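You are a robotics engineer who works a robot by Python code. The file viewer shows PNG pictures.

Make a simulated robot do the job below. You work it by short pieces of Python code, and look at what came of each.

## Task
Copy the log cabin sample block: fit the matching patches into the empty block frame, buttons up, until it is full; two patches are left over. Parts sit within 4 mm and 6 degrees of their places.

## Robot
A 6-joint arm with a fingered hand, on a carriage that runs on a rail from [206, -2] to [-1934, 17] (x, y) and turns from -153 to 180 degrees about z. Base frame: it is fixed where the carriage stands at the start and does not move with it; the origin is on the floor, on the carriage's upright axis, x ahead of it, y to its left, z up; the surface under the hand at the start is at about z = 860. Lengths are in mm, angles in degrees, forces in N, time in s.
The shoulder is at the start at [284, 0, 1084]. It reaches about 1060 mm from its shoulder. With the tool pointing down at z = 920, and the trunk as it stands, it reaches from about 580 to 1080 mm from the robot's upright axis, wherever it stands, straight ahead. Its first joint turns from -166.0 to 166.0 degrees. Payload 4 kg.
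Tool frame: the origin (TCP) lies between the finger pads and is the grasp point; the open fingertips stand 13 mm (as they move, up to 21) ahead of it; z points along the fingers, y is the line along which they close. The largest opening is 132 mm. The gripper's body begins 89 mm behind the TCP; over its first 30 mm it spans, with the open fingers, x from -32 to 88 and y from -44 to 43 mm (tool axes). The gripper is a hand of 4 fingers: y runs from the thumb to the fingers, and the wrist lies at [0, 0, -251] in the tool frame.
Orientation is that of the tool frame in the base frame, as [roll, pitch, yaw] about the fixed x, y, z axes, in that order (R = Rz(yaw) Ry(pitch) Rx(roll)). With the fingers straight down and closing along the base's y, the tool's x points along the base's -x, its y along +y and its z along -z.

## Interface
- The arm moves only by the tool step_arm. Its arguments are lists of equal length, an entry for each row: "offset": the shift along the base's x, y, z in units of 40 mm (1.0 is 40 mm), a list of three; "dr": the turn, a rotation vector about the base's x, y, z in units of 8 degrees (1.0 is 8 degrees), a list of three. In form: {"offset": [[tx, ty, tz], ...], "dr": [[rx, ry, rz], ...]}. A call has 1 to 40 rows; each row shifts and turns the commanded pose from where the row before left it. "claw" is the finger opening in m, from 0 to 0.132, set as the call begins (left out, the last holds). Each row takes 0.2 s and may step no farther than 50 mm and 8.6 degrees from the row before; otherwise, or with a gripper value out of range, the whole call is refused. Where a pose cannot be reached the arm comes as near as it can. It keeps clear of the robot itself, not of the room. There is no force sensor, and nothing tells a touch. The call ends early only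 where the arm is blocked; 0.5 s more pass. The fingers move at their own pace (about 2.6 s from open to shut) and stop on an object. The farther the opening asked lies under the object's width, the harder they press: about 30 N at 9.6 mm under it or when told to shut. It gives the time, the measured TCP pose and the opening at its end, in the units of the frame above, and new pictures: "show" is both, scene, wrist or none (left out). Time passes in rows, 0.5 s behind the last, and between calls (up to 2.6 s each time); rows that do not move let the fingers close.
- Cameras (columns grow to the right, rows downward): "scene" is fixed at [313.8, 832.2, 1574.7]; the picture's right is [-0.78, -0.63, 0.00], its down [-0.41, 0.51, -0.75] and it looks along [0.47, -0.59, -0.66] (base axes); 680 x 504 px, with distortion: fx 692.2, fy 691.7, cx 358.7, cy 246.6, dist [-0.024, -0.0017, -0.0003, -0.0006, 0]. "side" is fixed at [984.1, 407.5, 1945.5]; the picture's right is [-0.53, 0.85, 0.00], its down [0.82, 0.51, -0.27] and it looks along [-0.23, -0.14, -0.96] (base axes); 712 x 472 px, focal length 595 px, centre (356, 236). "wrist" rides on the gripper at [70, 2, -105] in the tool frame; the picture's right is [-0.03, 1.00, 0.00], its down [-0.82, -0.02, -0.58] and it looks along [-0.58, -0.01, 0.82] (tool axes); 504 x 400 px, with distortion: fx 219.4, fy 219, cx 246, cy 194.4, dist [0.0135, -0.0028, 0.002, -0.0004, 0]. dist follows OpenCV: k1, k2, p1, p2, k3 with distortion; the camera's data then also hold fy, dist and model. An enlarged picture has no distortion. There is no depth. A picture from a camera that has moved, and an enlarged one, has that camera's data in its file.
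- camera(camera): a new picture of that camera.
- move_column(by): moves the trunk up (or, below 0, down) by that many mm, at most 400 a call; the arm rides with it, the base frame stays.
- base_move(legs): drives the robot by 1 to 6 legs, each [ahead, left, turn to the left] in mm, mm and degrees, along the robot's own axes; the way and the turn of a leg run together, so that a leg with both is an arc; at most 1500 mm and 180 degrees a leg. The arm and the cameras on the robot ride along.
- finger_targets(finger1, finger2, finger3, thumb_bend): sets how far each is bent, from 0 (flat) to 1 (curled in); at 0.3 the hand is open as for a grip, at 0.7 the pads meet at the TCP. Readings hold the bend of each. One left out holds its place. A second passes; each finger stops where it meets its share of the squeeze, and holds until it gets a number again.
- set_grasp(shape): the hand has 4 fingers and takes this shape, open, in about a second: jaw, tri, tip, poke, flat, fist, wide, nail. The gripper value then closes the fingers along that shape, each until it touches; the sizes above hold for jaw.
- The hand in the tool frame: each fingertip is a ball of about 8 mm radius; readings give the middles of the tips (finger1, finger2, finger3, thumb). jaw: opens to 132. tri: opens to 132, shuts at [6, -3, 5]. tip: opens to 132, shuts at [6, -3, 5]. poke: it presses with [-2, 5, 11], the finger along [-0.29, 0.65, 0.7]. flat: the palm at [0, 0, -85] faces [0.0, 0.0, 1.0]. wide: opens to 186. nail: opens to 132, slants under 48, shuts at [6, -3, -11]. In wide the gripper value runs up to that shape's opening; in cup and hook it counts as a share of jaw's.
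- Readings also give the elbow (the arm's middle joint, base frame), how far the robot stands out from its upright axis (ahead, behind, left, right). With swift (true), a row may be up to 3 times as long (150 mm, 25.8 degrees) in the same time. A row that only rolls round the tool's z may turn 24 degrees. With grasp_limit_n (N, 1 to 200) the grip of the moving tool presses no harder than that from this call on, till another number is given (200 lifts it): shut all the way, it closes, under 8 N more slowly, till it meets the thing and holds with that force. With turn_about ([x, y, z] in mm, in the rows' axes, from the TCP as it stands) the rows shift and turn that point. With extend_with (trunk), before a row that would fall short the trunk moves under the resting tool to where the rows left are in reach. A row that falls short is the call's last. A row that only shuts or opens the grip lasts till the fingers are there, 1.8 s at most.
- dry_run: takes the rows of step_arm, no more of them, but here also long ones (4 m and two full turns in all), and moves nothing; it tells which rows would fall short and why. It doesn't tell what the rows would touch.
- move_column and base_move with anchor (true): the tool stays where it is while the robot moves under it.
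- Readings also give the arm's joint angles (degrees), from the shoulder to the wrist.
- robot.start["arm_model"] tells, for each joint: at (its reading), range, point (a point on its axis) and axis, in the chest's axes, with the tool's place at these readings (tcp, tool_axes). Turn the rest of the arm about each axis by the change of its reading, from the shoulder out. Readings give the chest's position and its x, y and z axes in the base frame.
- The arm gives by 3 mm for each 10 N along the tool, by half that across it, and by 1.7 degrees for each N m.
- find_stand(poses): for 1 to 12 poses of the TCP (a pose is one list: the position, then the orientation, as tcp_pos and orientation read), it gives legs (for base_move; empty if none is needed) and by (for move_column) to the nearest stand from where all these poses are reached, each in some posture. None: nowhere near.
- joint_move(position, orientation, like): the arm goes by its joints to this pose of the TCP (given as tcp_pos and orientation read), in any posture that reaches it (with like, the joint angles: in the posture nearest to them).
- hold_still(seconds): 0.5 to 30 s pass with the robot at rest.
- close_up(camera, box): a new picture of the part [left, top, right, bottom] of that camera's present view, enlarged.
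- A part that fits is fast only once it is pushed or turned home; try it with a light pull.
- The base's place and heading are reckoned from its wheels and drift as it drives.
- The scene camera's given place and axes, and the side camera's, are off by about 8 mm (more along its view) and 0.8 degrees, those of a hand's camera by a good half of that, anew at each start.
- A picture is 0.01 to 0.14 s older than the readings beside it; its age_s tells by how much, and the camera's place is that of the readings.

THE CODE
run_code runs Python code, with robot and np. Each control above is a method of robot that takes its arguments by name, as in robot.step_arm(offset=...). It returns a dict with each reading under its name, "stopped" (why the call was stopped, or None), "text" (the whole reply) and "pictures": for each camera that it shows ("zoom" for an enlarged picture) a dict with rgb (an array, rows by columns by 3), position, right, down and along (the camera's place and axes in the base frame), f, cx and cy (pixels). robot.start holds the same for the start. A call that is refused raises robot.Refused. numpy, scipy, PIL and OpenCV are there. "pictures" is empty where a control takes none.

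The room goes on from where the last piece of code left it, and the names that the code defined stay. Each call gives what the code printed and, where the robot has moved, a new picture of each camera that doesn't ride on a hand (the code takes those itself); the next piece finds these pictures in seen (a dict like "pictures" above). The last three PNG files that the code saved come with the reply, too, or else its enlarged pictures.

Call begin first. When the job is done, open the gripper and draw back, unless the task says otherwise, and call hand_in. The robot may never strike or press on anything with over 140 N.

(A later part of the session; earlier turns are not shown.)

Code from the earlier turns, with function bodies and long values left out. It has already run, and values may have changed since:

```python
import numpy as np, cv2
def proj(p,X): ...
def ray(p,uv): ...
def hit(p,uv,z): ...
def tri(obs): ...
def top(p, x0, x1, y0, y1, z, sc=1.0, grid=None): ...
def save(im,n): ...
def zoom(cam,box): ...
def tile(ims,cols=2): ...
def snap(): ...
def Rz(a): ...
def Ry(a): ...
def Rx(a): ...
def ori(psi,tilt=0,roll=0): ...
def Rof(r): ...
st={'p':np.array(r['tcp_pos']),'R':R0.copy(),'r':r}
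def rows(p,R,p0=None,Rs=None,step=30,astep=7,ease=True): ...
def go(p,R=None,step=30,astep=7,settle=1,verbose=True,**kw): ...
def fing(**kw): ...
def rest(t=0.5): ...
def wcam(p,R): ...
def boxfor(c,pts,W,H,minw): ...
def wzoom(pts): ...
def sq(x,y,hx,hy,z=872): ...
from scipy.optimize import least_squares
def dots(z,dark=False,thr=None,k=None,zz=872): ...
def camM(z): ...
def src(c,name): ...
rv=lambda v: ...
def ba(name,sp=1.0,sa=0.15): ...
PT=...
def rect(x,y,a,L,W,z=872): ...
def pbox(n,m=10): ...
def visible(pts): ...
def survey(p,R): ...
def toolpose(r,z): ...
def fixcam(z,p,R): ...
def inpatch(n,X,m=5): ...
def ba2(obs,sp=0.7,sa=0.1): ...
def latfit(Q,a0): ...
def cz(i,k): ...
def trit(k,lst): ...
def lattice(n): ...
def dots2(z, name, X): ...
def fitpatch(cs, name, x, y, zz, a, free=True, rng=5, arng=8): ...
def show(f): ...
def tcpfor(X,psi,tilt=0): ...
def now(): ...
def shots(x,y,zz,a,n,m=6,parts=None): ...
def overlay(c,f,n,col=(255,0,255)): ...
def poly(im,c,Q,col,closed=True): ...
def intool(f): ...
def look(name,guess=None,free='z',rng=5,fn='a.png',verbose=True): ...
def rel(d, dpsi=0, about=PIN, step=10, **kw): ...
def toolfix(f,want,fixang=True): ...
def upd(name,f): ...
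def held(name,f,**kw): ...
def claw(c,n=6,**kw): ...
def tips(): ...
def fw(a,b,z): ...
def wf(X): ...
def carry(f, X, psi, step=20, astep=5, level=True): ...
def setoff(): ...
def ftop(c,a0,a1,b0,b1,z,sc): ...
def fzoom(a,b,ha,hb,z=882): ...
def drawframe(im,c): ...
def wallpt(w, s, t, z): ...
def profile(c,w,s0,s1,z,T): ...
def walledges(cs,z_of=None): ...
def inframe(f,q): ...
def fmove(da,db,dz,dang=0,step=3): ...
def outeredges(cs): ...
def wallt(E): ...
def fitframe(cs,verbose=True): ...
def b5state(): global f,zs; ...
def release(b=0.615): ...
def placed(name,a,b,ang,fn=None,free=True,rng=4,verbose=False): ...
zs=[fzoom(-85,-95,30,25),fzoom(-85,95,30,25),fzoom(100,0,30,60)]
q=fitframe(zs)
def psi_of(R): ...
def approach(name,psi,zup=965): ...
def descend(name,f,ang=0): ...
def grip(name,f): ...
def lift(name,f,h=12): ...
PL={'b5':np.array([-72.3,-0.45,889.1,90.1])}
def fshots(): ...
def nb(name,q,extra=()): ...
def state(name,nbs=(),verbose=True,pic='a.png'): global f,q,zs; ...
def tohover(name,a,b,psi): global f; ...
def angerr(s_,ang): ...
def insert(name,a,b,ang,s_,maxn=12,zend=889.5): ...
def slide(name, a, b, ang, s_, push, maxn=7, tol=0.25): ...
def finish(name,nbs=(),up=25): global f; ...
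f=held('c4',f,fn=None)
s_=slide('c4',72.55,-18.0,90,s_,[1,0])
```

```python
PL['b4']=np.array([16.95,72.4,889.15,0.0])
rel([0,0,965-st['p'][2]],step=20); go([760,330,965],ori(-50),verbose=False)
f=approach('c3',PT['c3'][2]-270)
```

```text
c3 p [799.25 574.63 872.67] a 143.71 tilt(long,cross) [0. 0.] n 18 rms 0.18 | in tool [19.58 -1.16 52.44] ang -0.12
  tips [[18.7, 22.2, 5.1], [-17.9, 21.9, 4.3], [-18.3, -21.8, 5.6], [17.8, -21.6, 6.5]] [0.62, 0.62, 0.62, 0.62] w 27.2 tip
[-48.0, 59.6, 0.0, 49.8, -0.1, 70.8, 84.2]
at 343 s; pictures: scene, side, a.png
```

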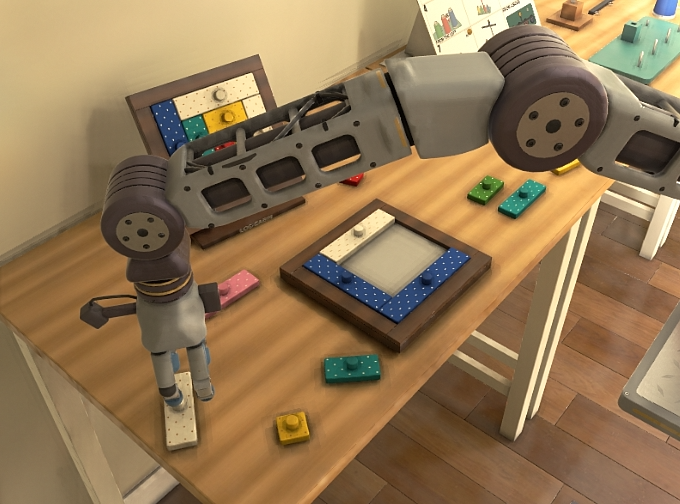

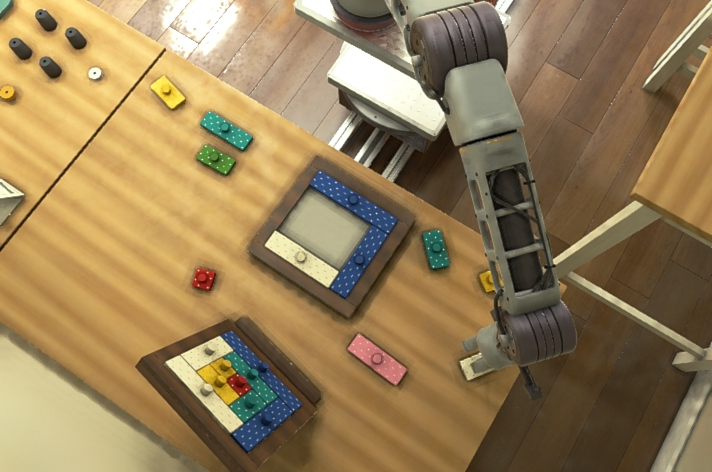

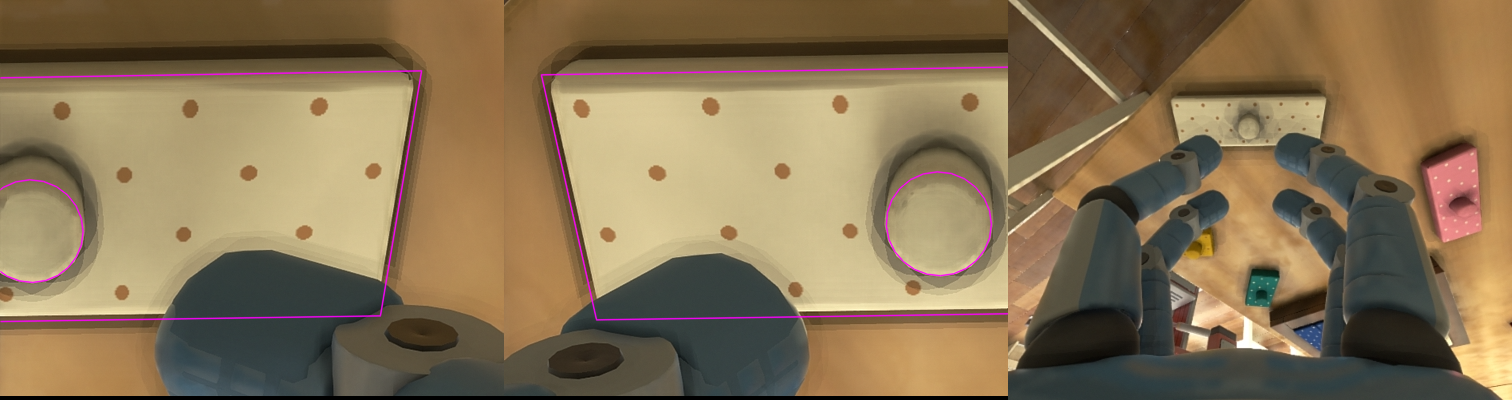

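```python
f=descend('c3',f); f=grip('c3',f)
assert 8<st['r']['width']<14 and abs(f['tp'][0]-17.8)<2 and abs(f['tp'][1])<2.5
f=lift('c3',f)
assert f['p'][2]>881 and f['tp'][2]<15
tohover('c3',0,-68,-90); s_=state('c3',['b5','c4'])
```

```text
c3 p [799.24 575.84 873.76] a 143.72 tilt(long,cross) [ 0. -0.] n 12 rms 0.44 | in tool [17.66  0.6  25.32] ang -0.12
c3 p [799.5  575.14 873.05] a 143.67 tilt(long,cross) [0. 0.] n 10 rms 0.23 | in tool [17.66 -0.5  16.98] ang -0.16
c3 p [799.38 576.14 873.18] a 143.65 tilt(long,cross) [0. 0.] n 10 rms 0.57 | in tool [17.35  0.66 14.59] ang 0.35
c3 p [799.96 575.58 873.08] a 143.67 tilt(long,cross) [0. 0.] n 9 rms 0.26 | in tool [18.56 -0.07 13.63] ang 0.36
c3 p [800.03 575.17 873.11] a 143.71 tilt(long,cross) [ 0.1 -0. ] n 9 rms 0.16 | in tool [18.27  0.22 13.61] ang 0.41
  tips [[17.4, 13.8, 4.7], [-17.5, 6.7, 2.3], [-18.3, -9.2, 3.2], [17.3, -12.1, 4.9]] [0.66, 0.7, 0.7, 0.67] w 9.4 tip
c3 p [797.61 575.24 886.22] a 143.69 tilt(long,cross) [-1.3  0.9] n 8 rms 0.11 | in tool [18.17 -0.02 13.48] ang 0.37
  tips [[17.4, 13.8, 4.7], [-17.6, 99.1, -8.8], [-17.8, -105.4, -15.4], [18.2, -13.1, 6.2]] [0.67, 0.03, 0.0, 0.68] w 11.6 fingers
c3 p [756.86 141.09 934.74] a 178.47 tilt(long,cross) [-1.4  1.2] n 8 rms 0.15 | in tool [18.21  0.06 13.41] ang 0.29
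  frame offset [-0.21  0.7  -0.05  0.44] edges [14, 14, 15, 0] med res 0.14
c3 a,b,z,ang [ -1.   -68.1  907.72 180.11] tilt [-1.25  1.03] tool [18.2   0.06 13.44] 8 rms 0.13
    nb b5 [-72.68  -0.25 889.07  89.93] 17 rms 0.15
    nb c4 [ 72.35 -18.6  889.32  89.97] 15 rms 0.21
at 371 s; pictures: scene, side, a.png
```

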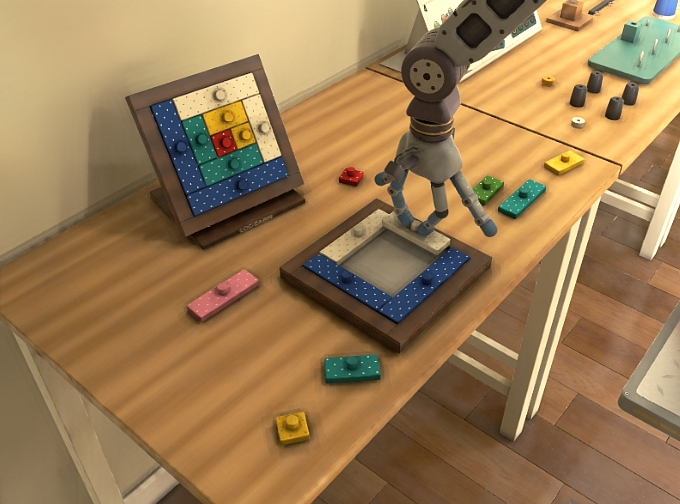

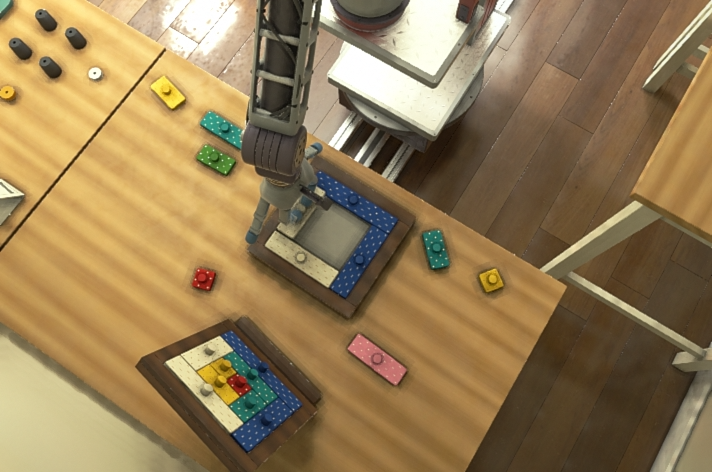

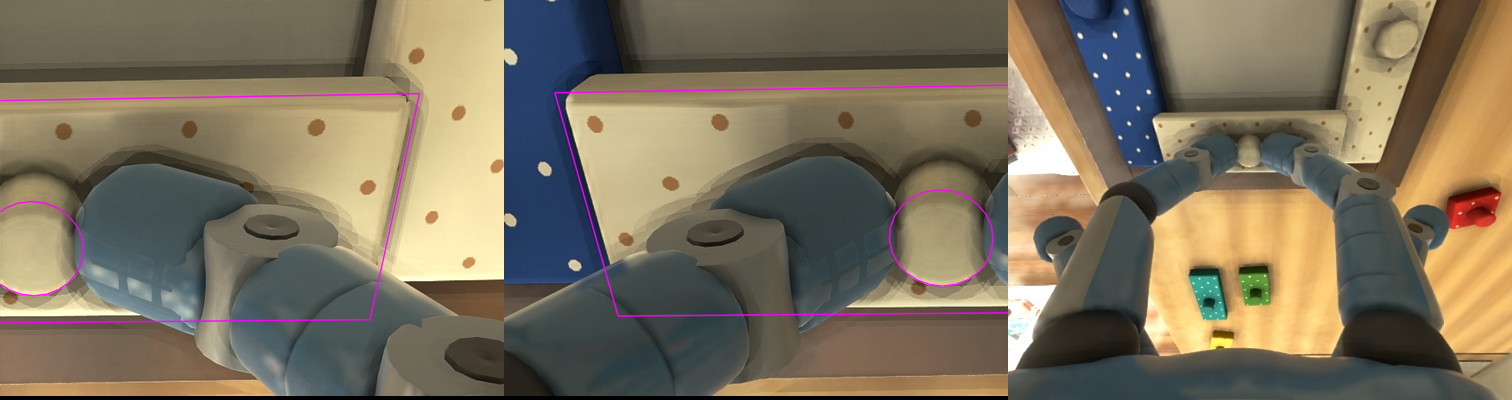

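```python
s_=insert('c3',-0.3,-68,0,s_,maxn=14)
if s_[2]<889.6:
    s_=slide('c3',0,-72.5,0,s_,[0,-1]); PL['c3']=s_
    if s_[1]<-71.9: finish('c3',['b5','c4'])
```

```text
c3 a,b,z,ang [ -1.14 -67.91 901.86 180.15] tilt [-1.25  0.9 ] tool [18.21  0.06 13.43] 8 rms 0.13
c3 a,b,z,ang [ -0.45 -67.3  900.78 180.14] tilt [-1.31  1.02] tool [18.2   0.06 13.41] 8 rms 0.14
c3 a,b,z,ang [  0.43 -68.31 899.7  180.17] tilt [-1.3  1. ] tool [18.19  0.06 13.44] 8 rms 0.13
c3 a,b,z,ang [ -0.13 -67.55 899.59 180.11] tilt [-1.23  0.96] tool [18.18  0.06 13.45] 8 rms 0.12
c3 a,b,z,ang [ -0.87 -68.17 898.51 180.12] tilt [-1.22  1.02] tool [18.18  0.05 13.45] 8 rms 0.12
c3 a,b,z,ang [ -0.92 -68.17 897.07 180.16] tilt [-1.3   1.05] tool [18.19  0.06 13.42] 8 rms 0.12
c3 a,b,z,ang [ -0.09 -67.48 894.82 180.14] tilt [-1.29  0.98] tool [18.2   0.06 13.41] 8 rms 0.14
c3 a,b,z,ang [  0.61 -68.24 893.72 180.13] tilt [-1.27  1.01] tool [18.19  0.06 13.44] 8 rms 0.13
c3 a,b,z,ang [ -0.11 -68.92 891.62 180.08] tilt [-1.26  0.9 ] tool [18.18  0.05 13.47] 8 rms 0.12
c3 a,b,z,ang [ -1.01 -67.8  890.2  180.19] tilt [-0.9   0.83] tool [18.2   0.06 13.48] 8 rms 0.14
c3 a,b,z,ang [ -1.04 -67.83 889.26 180.11] tilt [0.03 0.61] tool [18.19  0.07 13.55] 8 rms 0.14
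DOWN
c3 a,b,z,ang [ -0.33 -68.6  890.26 180.12] tilt [-0.71  0.81] tool [18.18  0.1  13.47] 8 rms 0.12
c3 a,b,z,ang [ -0.64 -71.46 889.31 179.43] tilt [-0.03  0.69] tool [18.16  0.04 13.6 ] 8 rms 0.12
c3 a,b,z,ang [ -0.02 -72.14 889.38 179.5 ] tilt [-0.06  0.71] tool [18.2   0.03 13.56] 8 rms 0.14
c3 a,b,z,ang [  0.26 -72.74 889.58 180.02] tilt [-0.13 -0.13] tool [18.73  0.28 13.54] 8 rms 0.14
  tips [[17.9, 23.3, 4.9], [-18.4, 102.4, -13.6], [-17.8, -105.4, -15.4], [17.9, -17.9, 3.3]] [0.61, 0.0, 0.0, 0.61] w 26.4 fingers
  frame offset [ 0.33  0.79 -0.07  0.12] edges [14, 14, 15, 0] med res 0.23
PLACED c3 [ -0.73 -72.64 889.14 180.04] [-0.03  0.03] 15
    nb b5 [-72.83  -0.33 888.96  89.99] 18 rms 0.18
    nb c4 [ 72.27 -18.59 889.39  90.01] 14 rms 0.19
at 400 s; pictures: scene, side, a.png
```

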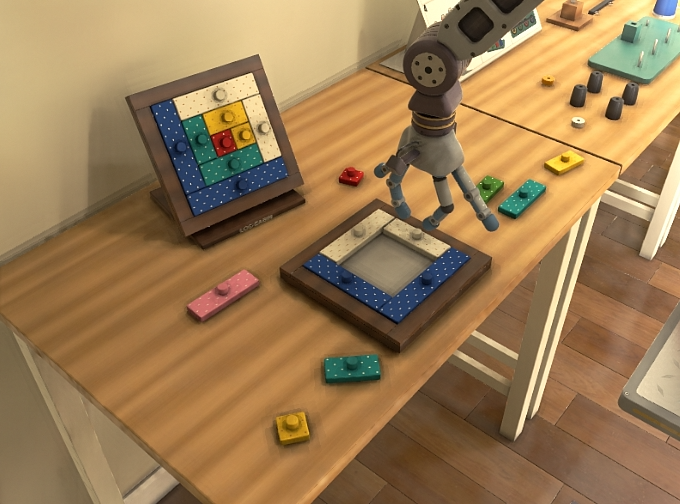

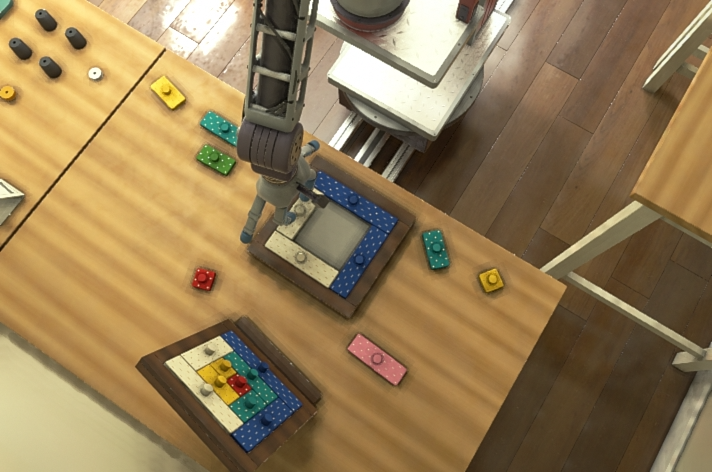

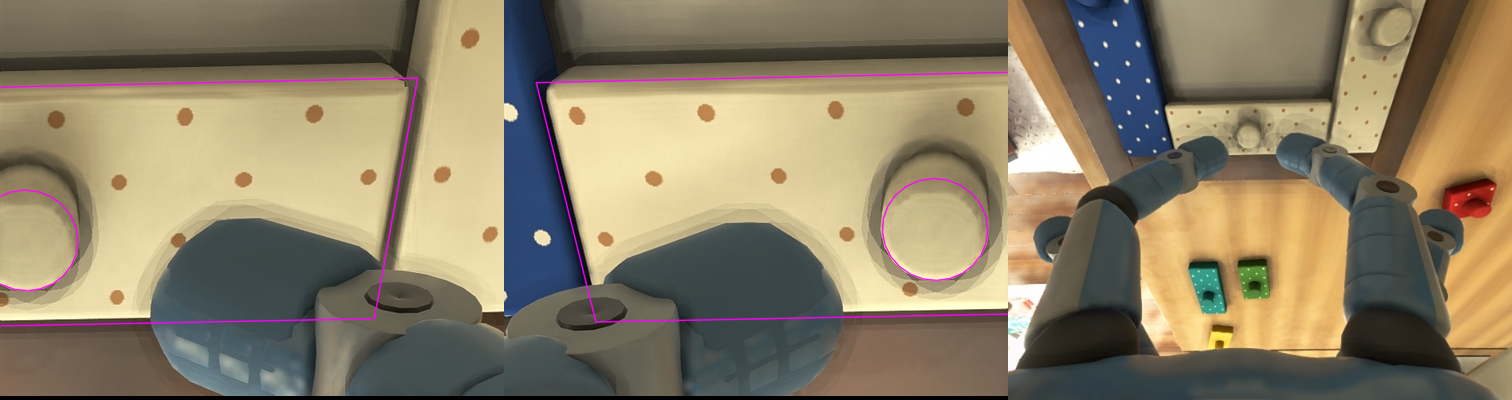

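```python
PL['c3']=np.array([-0.45,-72.6,889.15,180.0]);PL['c4']=np.array([72.55,-18.57,889.15,90.0])
f=approach('t3',PT['t3'][2]-90)
```

```text
t3 p [684.74 -85.53 873.12] a 89.49 tilt(long,cross) [ 0. -0.] n 19 rms 0.44 | in tool [18.49 -2.45 53.11] ang 0.05
  tips [[17.4, 21.7, 4.6], [-18.1, 22.4, 5.1], [-17.8, -21.8, 5.3], [17.7, -22.2, 4.7]] [0.62, 0.62, 0.61, 0.62] w 28.1 tip
[11.3, 20.6, 0.0, 125.5, 0.0, 34.2, -100.7]
at 409 s; pictures: scene, side, a.png
```

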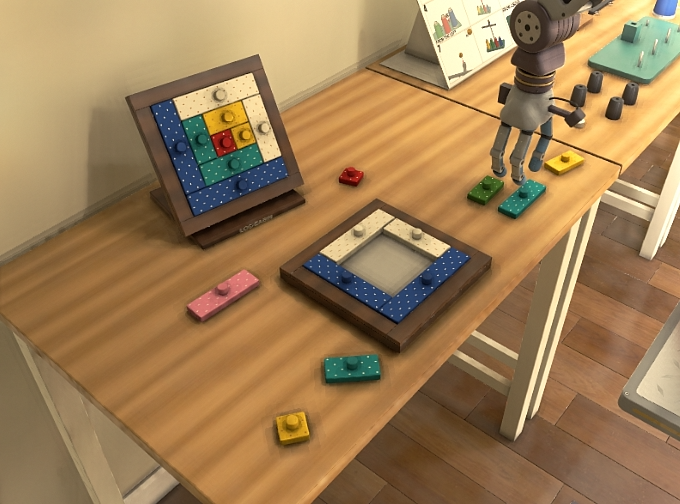

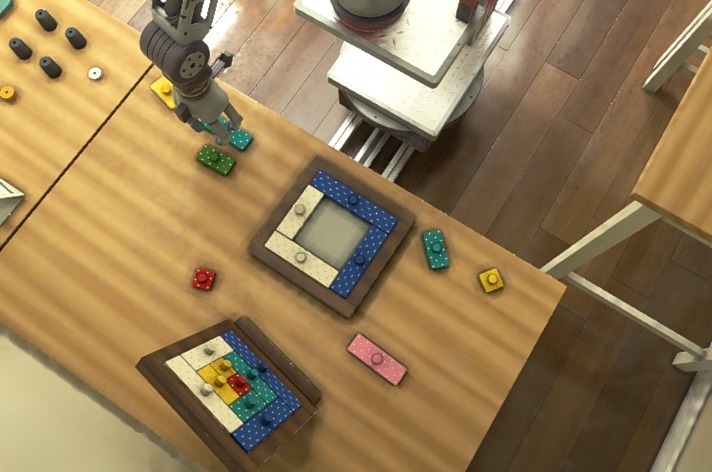

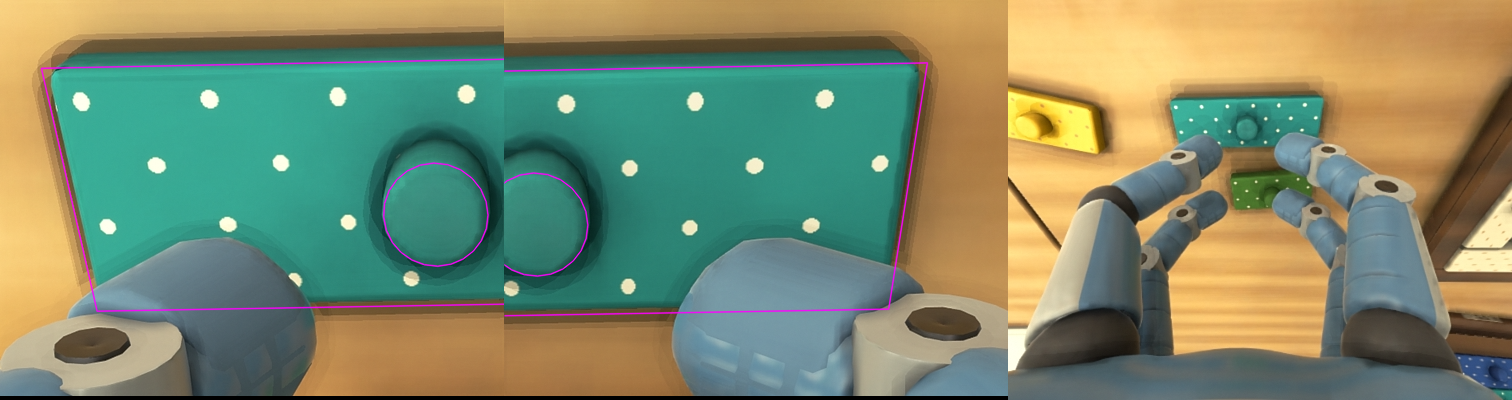

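```python
f=descend('t3',f); f=grip('t3',f)
assert 8<st['r']['width']<14 and abs(f['tp'][0]-17.8)<2 and abs(f['tp'][1])<2.5
f=lift('t3',f,h=18)
assert f['p'][2]>881 and f['tp'][2]<15
tohover('t3',-33,0,0); s_=state('t3',['b5','b4','c3']); tips()
```

```text
t3 p [685.05 -85.92 873.17] a 89.44 tilt(long,cross) [-0. -0.] n 14 rms 0.48 | in tool [18.2   1.25 23.83] ang 0.03
t3 p [685.29 -85.63 873.77] a 89.51 tilt(long,cross) [-0. -0.] n 12 rms 0.34 | in tool [17.21  0.16 17.52] ang 0.03
t3 p [686.1  -85.3  872.94] a 89.39 tilt(long,cross) [-0. -0.] n 12 rms 0.44 | in tool [17.99  1.12 14.7 ] ang -0.46
t3 p [684.74 -85.2  872.51] a 89.40 tilt(long,cross) [-0. -0.] n 12 rms 0.44 | in tool [18.12 -0.28 14.71] ang -0.47
t3 p [685.26 -85.49 873.83] a 89.43 tilt(long,cross) [-0. -0.] n 11 rms 0.43 | in tool [17.4   0.36 13.58] ang -0.43
t3 p [685.76 -86.38 874.07] a 89.65 tilt(long,cross) [ 0.1 -0.5] n 10 rms 0.22 | in tool [16.9  -0.53 13.24] ang -0.21
  tips [[18.3, 13.5, 4.6], [-18.1, 6.6, 2.5], [-18.4, -6.0, 2.6], [18.2, -13.2, 4.8]] [0.67, 0.71, 0.71, 0.67] w 9.0 tip
t3 p [685.51 -84.66 892.46] a 89.77 tilt(long,cross) [ 0.8 -0.5] n 10 rms 0.26 | in tool [16.85 -0.61 13.42] ang -0.13
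  tips [[18.3, 13.5, 4.6], [-18.3, 104.5, -12.6], [-18.5, -103.3, -13.3], [17.9, -12.7, 6.2]] [0.67, 0.0, 0.01, 0.67] w 11.6 fingers
t3 p [721.36 209.17 934.09] a 88.68 tilt(long,cross) [ 0.7 -0.9] n 10 rms 0.28 | in tool [16.7  -0.63 13.47] ang -0.23
  frame offset [-0.17  0.5  -0.26  0.77] edges [0, 34, 13, 7] med res 0.61
t3 a,b,z,ang [-32.66   0.75 906.91  90.27] tilt [ 0.65 -0.88] tool [16.69 -0.63 13.46] 10 rms 0.28
    nb b5 [-72.37  -0.43 889.13  90.18] 38 rms 0.17
    nb b4 [ 16.96  72.63 889.22   0.16] 15 rms 0.20
    nb c3 [ -0.13 -72.49 889.01 180.25] 14 rms 0.59
  tips [[18.3, 13.5, 4.6], [-18.3, 104.5, -12.6], [-18.5, -103.3, -13.3], [17.9, -12.7, 6.2]] [0.67, 0.0, 0.01, 0.67] w 11.4 fingers
at 436 s; pictures: scene, side, a.png
```

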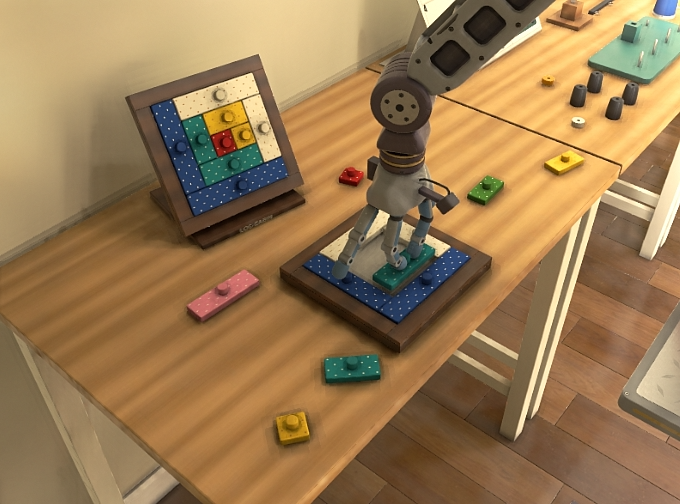

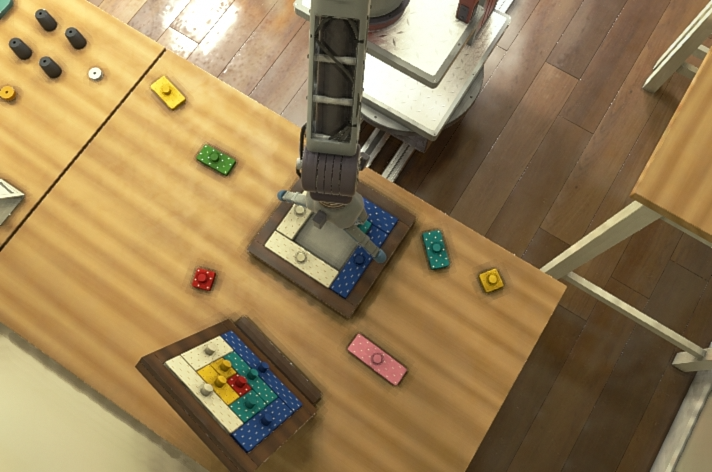

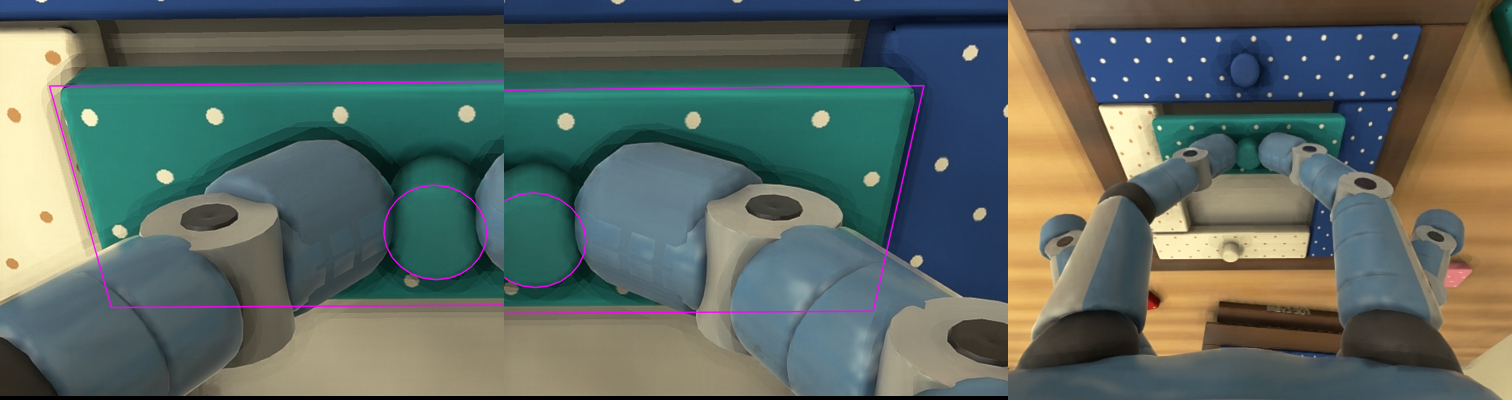

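```python
s_=insert('t3',-33,0.0,90.15,s_,maxn=14)
if s_[2]<889.6:
    s_=slide('t3',-36.85,0,90.15,s_,[-1,0]); PL['t3']=s_
    if s_[0]<-36.2: finish('t3',['b5','b4','c3'])
```

```text
t3 a,b,z,ang [-31.88  -0.08 901.97  90.22] tilt [ 0.66 -0.84] tool [16.69 -0.63 13.49] 10 rms 0.27
t3 a,b,z,ang [-33.23   0.13 899.97  90.19] tilt [ 0.6  -1.22] tool [16.69 -0.64 13.42] 10 rms 0.32
t3 a,b,z,ang [-32.99  -0.22 898.42  90.15] tilt [ 0.61 -0.9 ] tool [16.69 -0.62 13.44] 10 rms 0.30
t3 a,b,z,ang [-33.63   0.55 896.96  90.15] tilt [ 0.61 -0.88] tool [16.7  -0.63 13.43] 10 rms 0.29
t3 a,b,z,ang [-32.7   -0.61 894.46  90.23] tilt [ 0.66 -0.9 ] tool [16.69 -0.63 13.46] 10 rms 0.32
t3 a,b,z,ang [-32.49  -0.52 892.98  90.29] tilt [ 0.65 -0.81] tool [16.69 -0.63 13.47] 10 rms 0.27
t3 a,b,z,ang [-33.69   0.5  891.54  90.17] tilt [ 0.62 -0.89] tool [16.69 -0.63 13.47] 10 rms 0.27
t3 a,b,z,ang [-33.02  -0.26 889.59  90.08] tilt [ 0.29 -1.07] tool [16.68 -0.66 13.44] 10 rms 0.31
t3 a,b,z,ang [-33.32   0.35 889.28  90.29] tilt [-0.08 -1.06] tool [16.6  -0.62 13.29] 9 rms 0.21
t3 a,b,z,ang [-32.97   0.05 889.27  90.21] tilt [-0.05 -0.93] tool [16.74 -0.34 13.23] 9 rms 0.20
t3 a,b,z,ang [-33.09   0.24 889.24  90.14] tilt [-0.07 -1.01] tool [16.6  -0.54 13.15] 9 rms 0.20
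t3 a,b,z,ang [-33.05   0.2  889.25  90.13] tilt [-0.08 -0.96] tool [16.7  -0.38 13.11] 9 rms 0.21
t3 a,b,z,ang [-32.76   0.26 889.22  90.26] tilt [-0.08 -0.95] tool [16.68 -0.37 13.07] 9 rms 0.19
t3 a,b,z,ang [-32.87   0.12 889.19  90.15] tilt [-0.06 -0.97] tool [16.59 -0.2  13.03] 9 rms 0.19
t3 a,b,z,ang [-32.73   0.11 889.21  90.15] tilt [-0.08 -0.85] tool [16.72 -0.02 12.95] 9 rms 0.20
t3 a,b,z,ang [-34.87  -0.24 889.33  90.28] tilt [-0.15 -1.19] tool [16.18 -0.12 12.94] 9 rms 0.25
t3 a,b,z,ang [-36.55  -0.4  889.37  90.69] tilt [-0.11 -1.61] tool [15.78 -0.23 12.81] 10 rms 0.59
t3 a,b,z,ang [-36.58  -0.35 889.34  90.69] tilt [-0.08 -1.55] tool [15.72 -0.27 12.8 ] 10 rms 0.57
t3 a,b,z,ang [-36.14  -0.29 889.29  90.64] tilt [-0.06 -1.44] tool [15.55 -1.   12.86] 10 rms 0.55
t3 a,b,z,ang [-37.02   0.18 889.34  90.07] tilt [-0.11 -1.4 ] tool [14.82 -1.12 12.81] 10 rms 0.61
  tips [[18.0, 21.8, 5.4], [-18.3, 104.5, -12.6], [-18.5, -103.3, -13.3], [17.8, -21.8, 5.2]] [0.61, 0.0, 0.01, 0.62] w 28.8 fingers
  frame offset [-0.77 -0.84 -0.11 -0.39] edges [0, 35, 14, 7] med res 0.56
PLACED t3 [-36.37   0.18 889.07  90.06] [-0.08 -0.17] 13
    nb b5 [-71.92  -0.03 889.18  90.11] 38 rms 0.18
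    nb b4 [ 17.58  72.7  888.85   0.06] 20 rms 0.18
    nb c3 [  0.29 -72.57 888.81 180.21] 14 rms 0.18
at 474 s; pictures: scene, side, a.png
```

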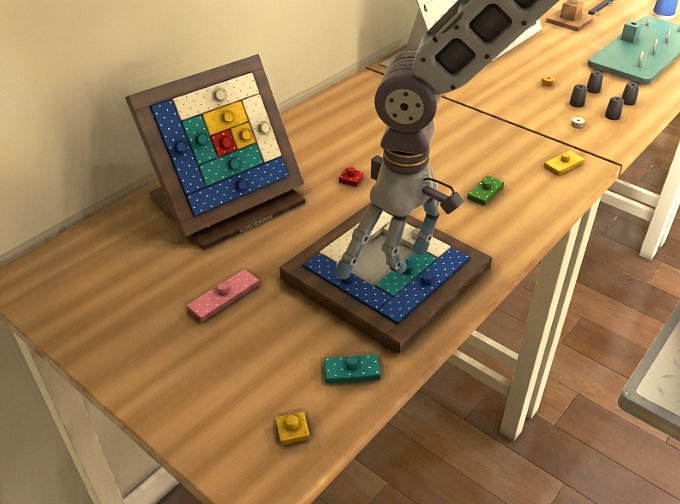

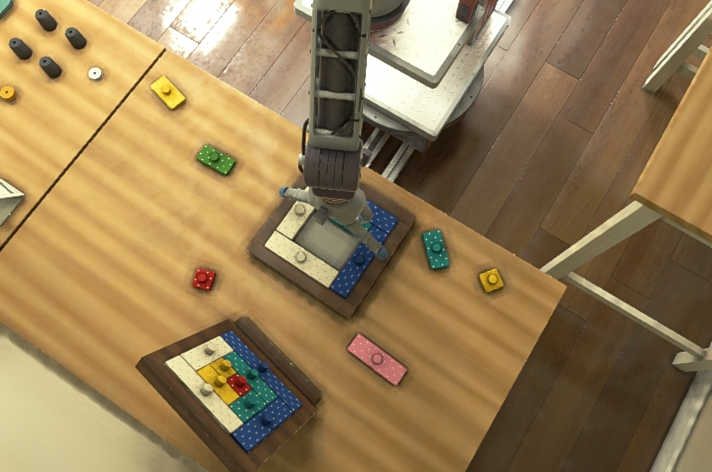

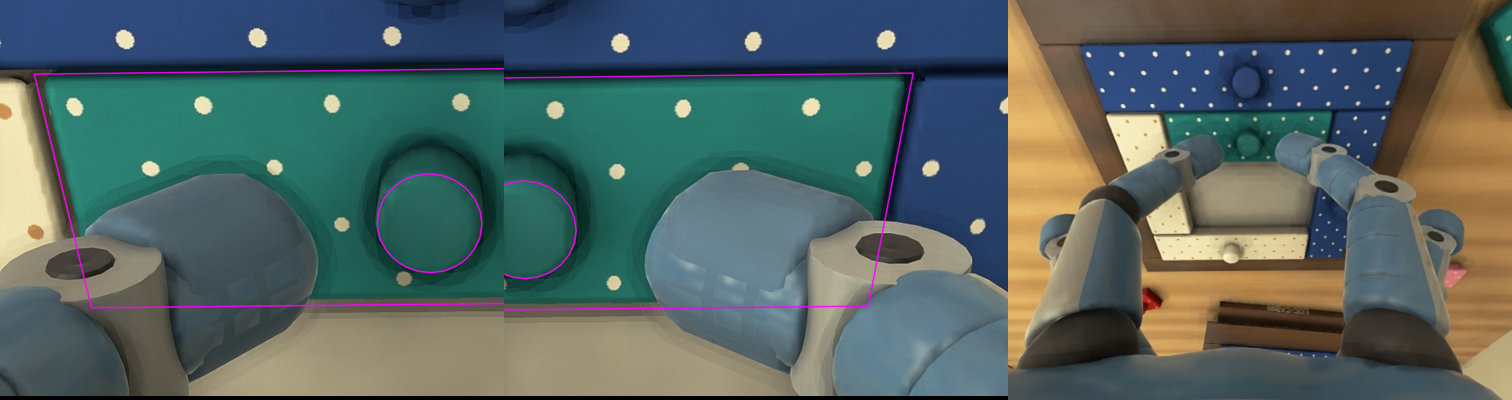

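```python
import inspect
PL['t3']=np.array([-37.0,-0.1,889.15,90.0])
def fitp2(cs,name,p0,R0_,sz=0.6,stl=1.5,tols=(2.5,1.5,0.7,0.45)):
    # track from a good guess, with priors on height and tilt
    n=PT[name][3];L=lattice(n);D=[dots2(c,name,p0) for c in cs];q=np.zeros(6)
    def pose(q): return p0+q[:3],rv(q[3:])@R0_
    for tol in tols:
        p,R=pose(q);Lw=L@R.T+p;M=[]
        for c,d in zip(cs,D):
            if not len(d): continue
            e=np.linalg.norm(proj(c,Lw)[None]-d[:,None],axis=2)/(c['f']/((p-c['position'])@c['along']));ok=e.min(1)<tol
            if ok.any(): M.append((c,d[ok],e.argmin(1)[ok]))
        def g(q):
            p,R=pose(q);Lw=L@R.T+p
            return np.r_[np.concatenate([(proj(c,Lw[j])-d).ravel() for c,d,j in M])/0.35,q[:2]/10,q[2]/sz,q[3:5]/stl,q[5]/10]
        o=least_squares(g,q,loss='soft_l1');q=o.x
    p,R=pose(q)
    return dict(p=p,R=R,a=np.degrees(np.arctan2(R[1,0],R[0,0])),n=len(set(np.concatenate([m[2] for m in M]))),rms=float(o.fun[:-6].std()*0.35),tilt=np.degrees([np.arcsin(R[2,0]),np.arcsin(R[2,1])]))
def held(name,f,verbose=True,fn='a.png',rng=None,sz=0.5,stl=1.2):
    now();p,R=st['pose'];X=p+R@f['tp'];M=R@f['tR'];n=PT[name][3]
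    cs=shots(X[0],X[1],X[2],np.degrees(np.arctan2(M[1,0],M[0,0])),n)
    g=fitp2(cs,name,X,M,sz,stl);g['cs']=cs;g['tp'],g['tR']=intool(g)
    u=g['tR'][:,0];g['ta']=(np.degrees(np.arctan2(u[0],u[1]))+90)%180-90
    if verbose: print(name,show(g),'| in tool',g['tp'].round(2),'ang %.2f'%g['ta'])
    if fn: save(tile([overlay(c,g,n) for c in cs]+[st['w']['rgb']],3),fn)
    return g
def refq(refs,verbose=True):
    # offset of the readings against placed patches
    E=[]
    for k in refs:
        try:
            g=nb(k,np.zeros(4))
            if g['n']>=6 and g['rms']<0.7: E.append((k,g))
        except Exception: pass
    def h(q):
        e=[]
        for k,g in E:
            d=inframe(g,q)-PL[k];d[3]=(d[3]+45)%90-45;e+=list(d/[0.1,0.1,0.2,0.08]*np.sqrt(g['n']/20))
        return np.r_[e,q/[3,3,0.3,3]]
    q=least_squares(h,np.zeros(4),loss='soft_l1').x
    if verbose:
        for k,g in E: print('    ref',k,inframe(g,q).round(2),g['n'],'rms %.2f'%g['rms'])
    assert E
    return q
REFS=['b5','b4','c4','c3']
def state(name,nbs=(),verbose=True,pic='a.png'):
    global f,q
    f=held(name,f,verbose=False,fn=pic);q=refq(REFS,verbose);s_=inframe(f,q)
    print(name,'a,b,z,ang',s_.round(2),'tilt',f['tilt'].round(2),'tool',f['tp'].round(2),f['n'],'rms %.2f'%f['rms'])
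    for k in nbs:
        try: g=nb(k,q);print('    nb',k,inframe(g,q).round(2),g['n'],'rms %.2f'%g['rms'])
        except Exception as e: print('    nb',k,'not seen')
    setoff();return s_
def insert(name,a,b,ang,s_,maxn=14,both=False,zend=889.6):
    t0=f['tilt'].copy();p0=f['tp'].copy();owed=0
    for k in range(maxn):
        dt=f['tilt']-t0;u=wf(f['p']+f['R'][:,0])-wf(f['p'])
        if s_[2]<zend: print('DOWN');return s_
        e=np.array([a,b])-s_[:2];low=s_[2]<891
        if owed>2.2: print('STALLED');return s_
        if (np.abs(dt).max()>2.0 or p0[2]-f['tp'][2]>0.7) and not low: print('CAUGHT',dt.round(1));return s_
        dz=-min(s_[2]-901,6) if s_[2]>902.5 else (-1.6 if s_[2]>895 else -min(2.2,max(0.7,s_[2]-889.1)))
        err=np.abs(e).max() if both else abs(e@u)
        if 898.5<s_[2]<=902.5 and (err>0.7 or abs(angerr(s_,ang))>0.8) and k<maxn-6: dz=-0.1
        d=np.clip(e*0.6,-1.2,1.2) if s_[2]<902.5 else e*0.8;z0=s_[2]
        fmove(d[0],d[1],dz,angerr(s_,ang) if abs(angerr(s_,ang))>0.35 else 0); s_=state(name,verbose=False)
        owed=max(0,owed+(s_[2]-z0-dz))*(1 if s_[2]-z0>-0.5 else 0.5)
    return s_
def finish(name,nbs=(),up=25):
    global f
    release(); rel([0,0,up],step=6); s_=PL[name]
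    f=placed(name,s_[0],s_[1],s_[3],'a.png',free='z' if PT[name][3]>1 else 'z');q=refq(REFS);PL[name]=inframe(f,q);print('PLACED',name,PL[name].round(2),f['n'],'rms %.2f'%f['rms'])
    for k in nbs:
        try: g=nb(k,q);print('    nb',k,inframe(g,q).round(2),g['n'],'rms %.2f'%g['rms'])
        except Exception as e: print('    nb',k,'not seen')
now();q=refq(REFS);print(q.round(2),inframe(nb('t3',q),q).round(2))
f=approach('t2',PT['t2'][2]-90)
```

```text
ref b5 [-72.6   -0.22 889.4   90.06] 38 rms 0.17
    ref b4 [ 16.96  72.44 889.07   0.01] 20 rms 0.18
    ref c4 [ 72.61 -18.69 889.02  90.03] 29 rms 0.18
    ref c3 [ -0.49 -72.77 889.12 180.17] 14 rms 0.18
[-0.08 -0.59 -0.06 -0.59] [-37.06  -0.03 889.31  90.02]
t2 p [674.26 389.03 873.06] a 44.87 tilt(long,cross) [-0.  0.] n 13 rms 0.22 | in tool [18.41  2.26 52.09] ang -0.02
  tips [[17.8, 21.9, 4.6], [-17.4, 22.3, 4.2], [-17.0, -22.3, 5.4], [17.7, -21.6, 5.9]] [0.62, 0.62, 0.61, 0.62] w 27.5 tip
[-43.1, 32.3, 0.0, 104.1, -0.3, 43.5, -1.6]
at 482 s; pictures: scene, side, a.png
```

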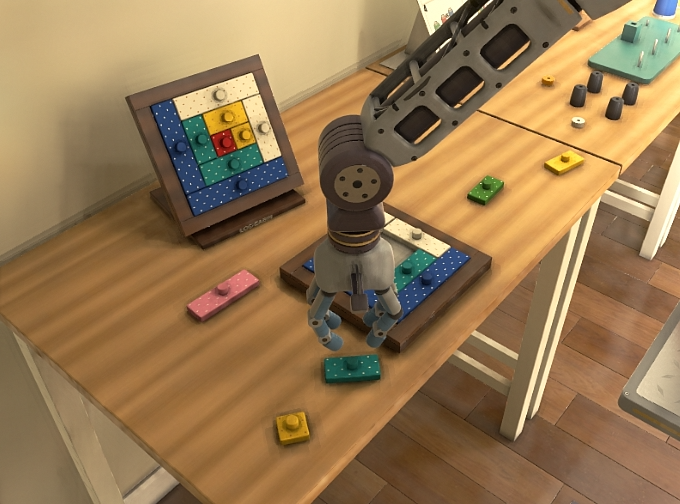

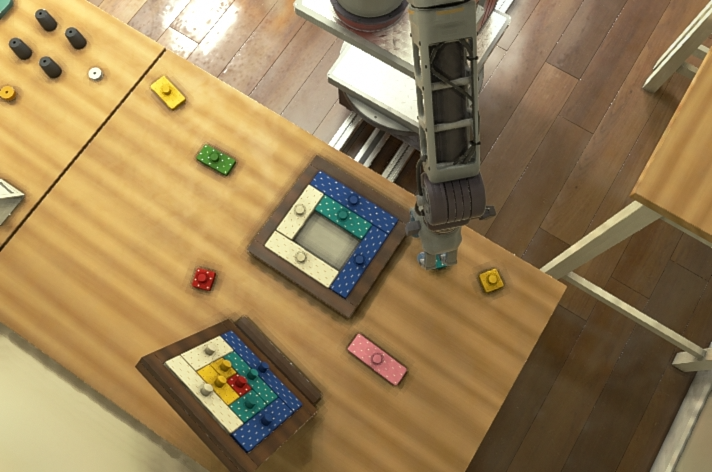

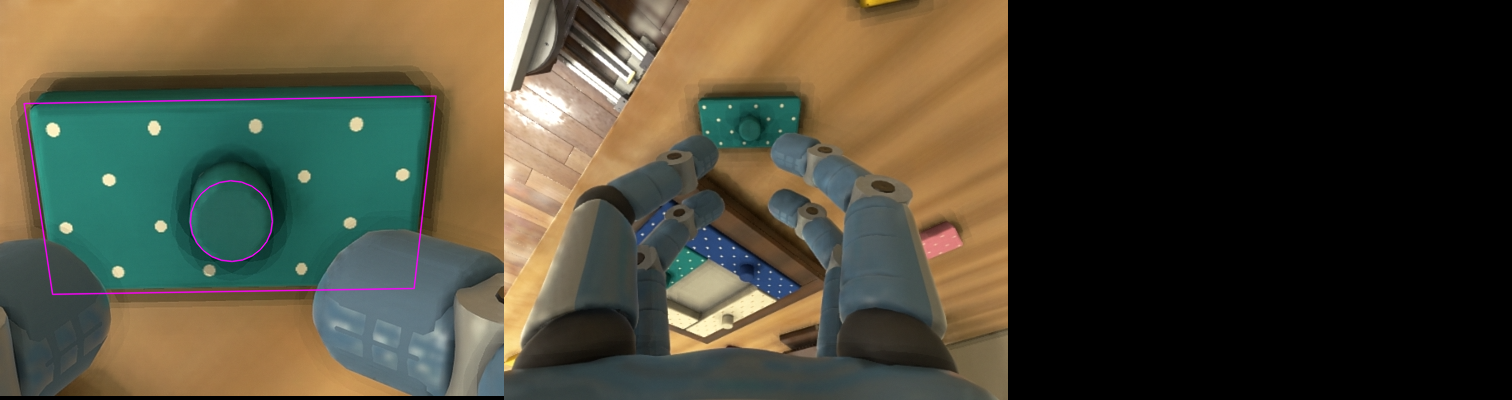

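```python
f=descend('t2',f); f=grip('t2',f)
```

```text
t2 p [675.14 389.12 872.82] a 44.94 tilt(long,cross) [-0. -0.] n 10 rms 0.36 | in tool [18.33 -0.39 25.24] ang 0.01
t2 p [674.91 389.91 872.49] a 44.88 tilt(long,cross) [-0. -0.] n 8 rms 0.24 | in tool [18.18  0.97 17.43] ang -0.02
t2 p [675.5  390.24 874.13] a 44.87 tilt(long,cross) [-0. -0.] n 8 rms 0.40 | in tool [18.28 -0.09 13.5 ] ang -0.00
t2 p [675.31 389.97 873.11] a 44.92 tilt(long,cross) [-0. -0.] n 8 rms 0.35 | in tool [18.31 -0.11 14.5 ] ang -0.01
t2 p [675.1  389.83 873.37] a 44.91 tilt(long,cross) [-0. -0.] n 8 rms 0.38 | in tool [17.3  -0.23 14.5 ] ang 0.02
t2 p [675.35 389.45 873.65] a 44.90 tilt(long,cross) [-0. -0.] n 8 rms 0.42 | in tool [17.43 -1.23 13.44] ang -0.02
t2 p [676.28 389.78 873.69] a 44.93 tilt(long,cross) [-0.7 -1. ] n 5 rms 0.11 | in tool [16.99 -0.28 13.6 ] ang 0.01
  tips [[18.6, 14.8, 6.3], [-18.1, 10.1, 4.7], [-18.6, -11.0, 5.0], [17.1, -12.7, 6.0]] [0.66, 0.69, 0.69, 0.68] w 7.6 tip
at 493 s; pictures: scene, side, a.png
```

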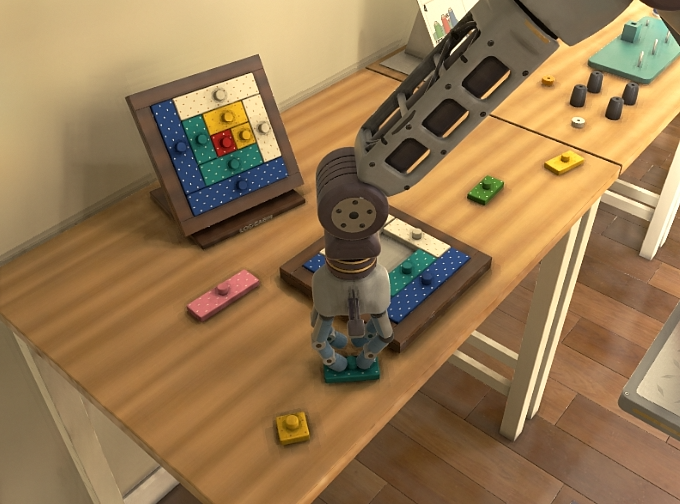

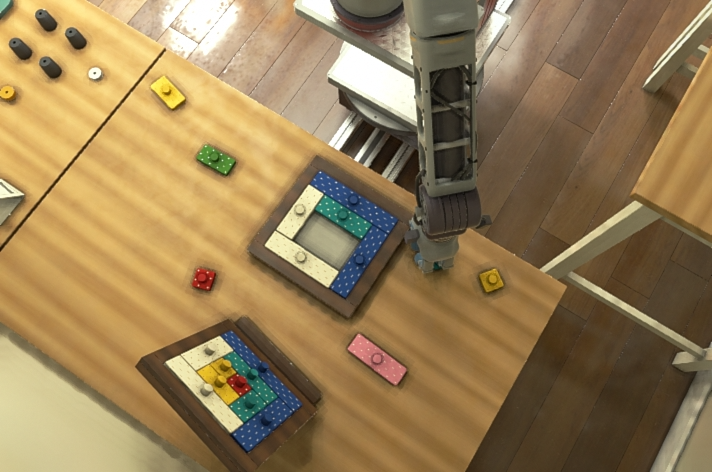

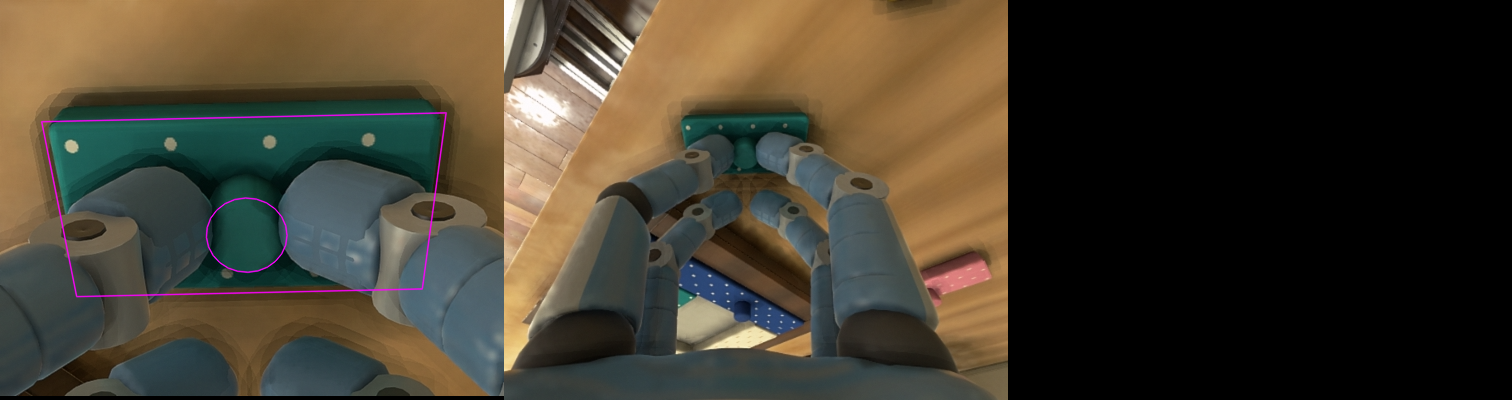

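```python
claw(0.004,6,grasp_limit_n=12); tips(); f=held('t2',f)
rel([0,0,6],step=3); rest(1.5); f=held('t2',f)
assert f['tp'][2]<14.8
f=lift('t2',f,h=20)
```

```text
tips [[17.6, 12.0, 4.8], [-18.2, 5.0, 2.6], [-17.5, -5.8, 1.3], [17.9, -11.9, 4.8]] [0.67, 0.72, 0.72, 0.67] w 7.8 tip
t2 p [676.56 389.53 873.96] a 45.17 tilt(long,cross) [-1.2 -1.2] n 5 rms 0.17 | in tool [16.64 -0.32 13.14] ang 0.25
t2 p [675.56 389.87 879.42] a 45.19 tilt(long,cross) [-1.5 -1. ] n 5 rms 0.16 | in tool [16.66 -0.33 13.19] ang 0.25
t2 p [676.84 389.5  899.71] a 45.12 tilt(long,cross) [ 1.3 -1.7] n 5 rms 0.16 | in tool [16.54 -0.56 13.08] ang 0.22
  tips [[17.6, 12.0, 4.8], [-17.9, 102.3, -11.9], [-17.5, -103.0, -13.2], [18.7, -13.1, 6.2]] [0.68, 0.0, 0.01, 0.68] w 9.4 fingers
at 507 s; pictures: scene, side, a.png
```

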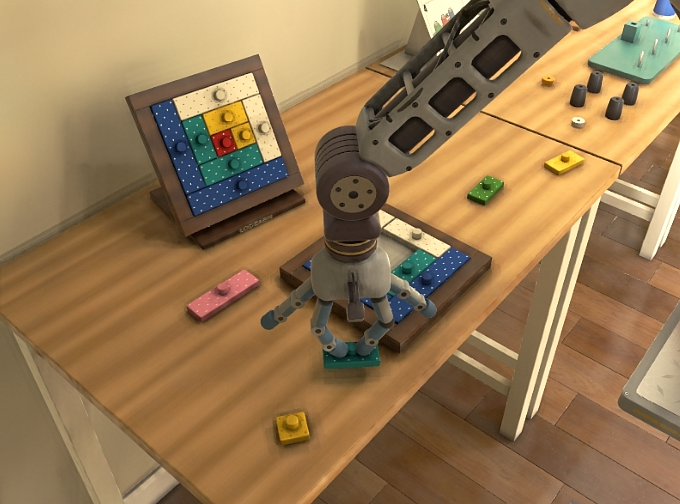

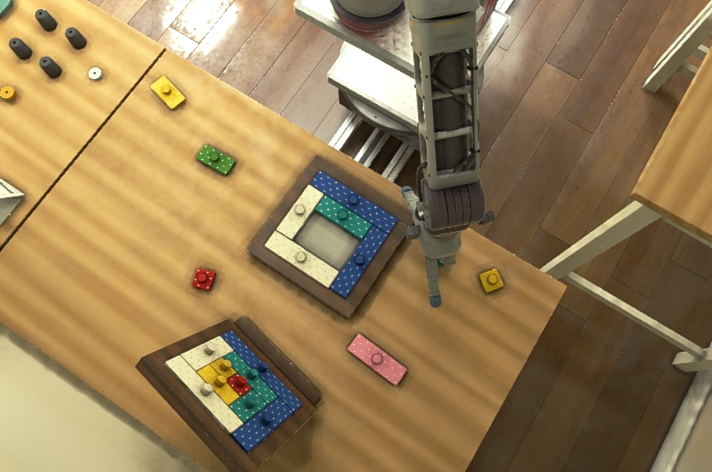

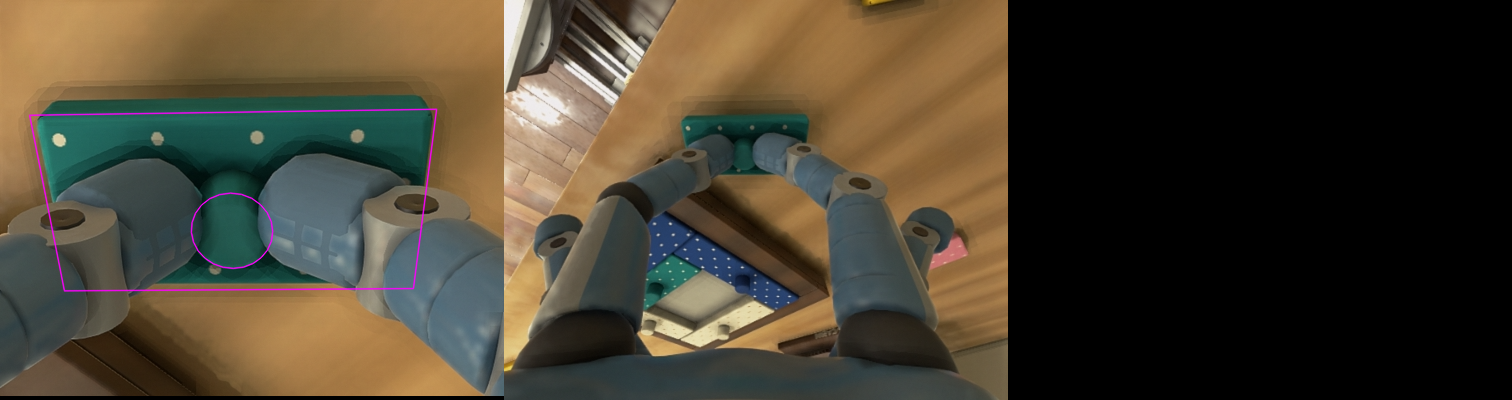

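```python
tohover('t2',17.8,33,-90); s_=state('t2',['t3'])
```

```text
t2 p [770.54 240.86 935.8 ] a -0.71 tilt(long,cross) [ 1.7 -1.3] n 5 rms 0.20 | in tool [16.6  -0.55 12.96] ang 0.33
    ref b5 [-72.57  -0.09 889.15  90.06] 20 rms 0.13
    ref b4 [ 16.96  72.42 889.21   0.03] 30 rms 0.19
    ref c4 [ 72.6  -18.64 889.15  90.05] 19 rms 0.17
    ref c3 [ -0.5  -72.71 889.08 180.02] 21 rms 0.14
t2 a,b,z,ang [ 18.91  33.87 907.44   0.27] tilt [ 1.75 -1.3 ] tool [16.59 -0.54 12.96] 5 rms 0.18
    nb t3 [-37.     0.06 889.2   90.04] 14 rms 0.23
at 514 s; pictures: scene, side, a.png
```

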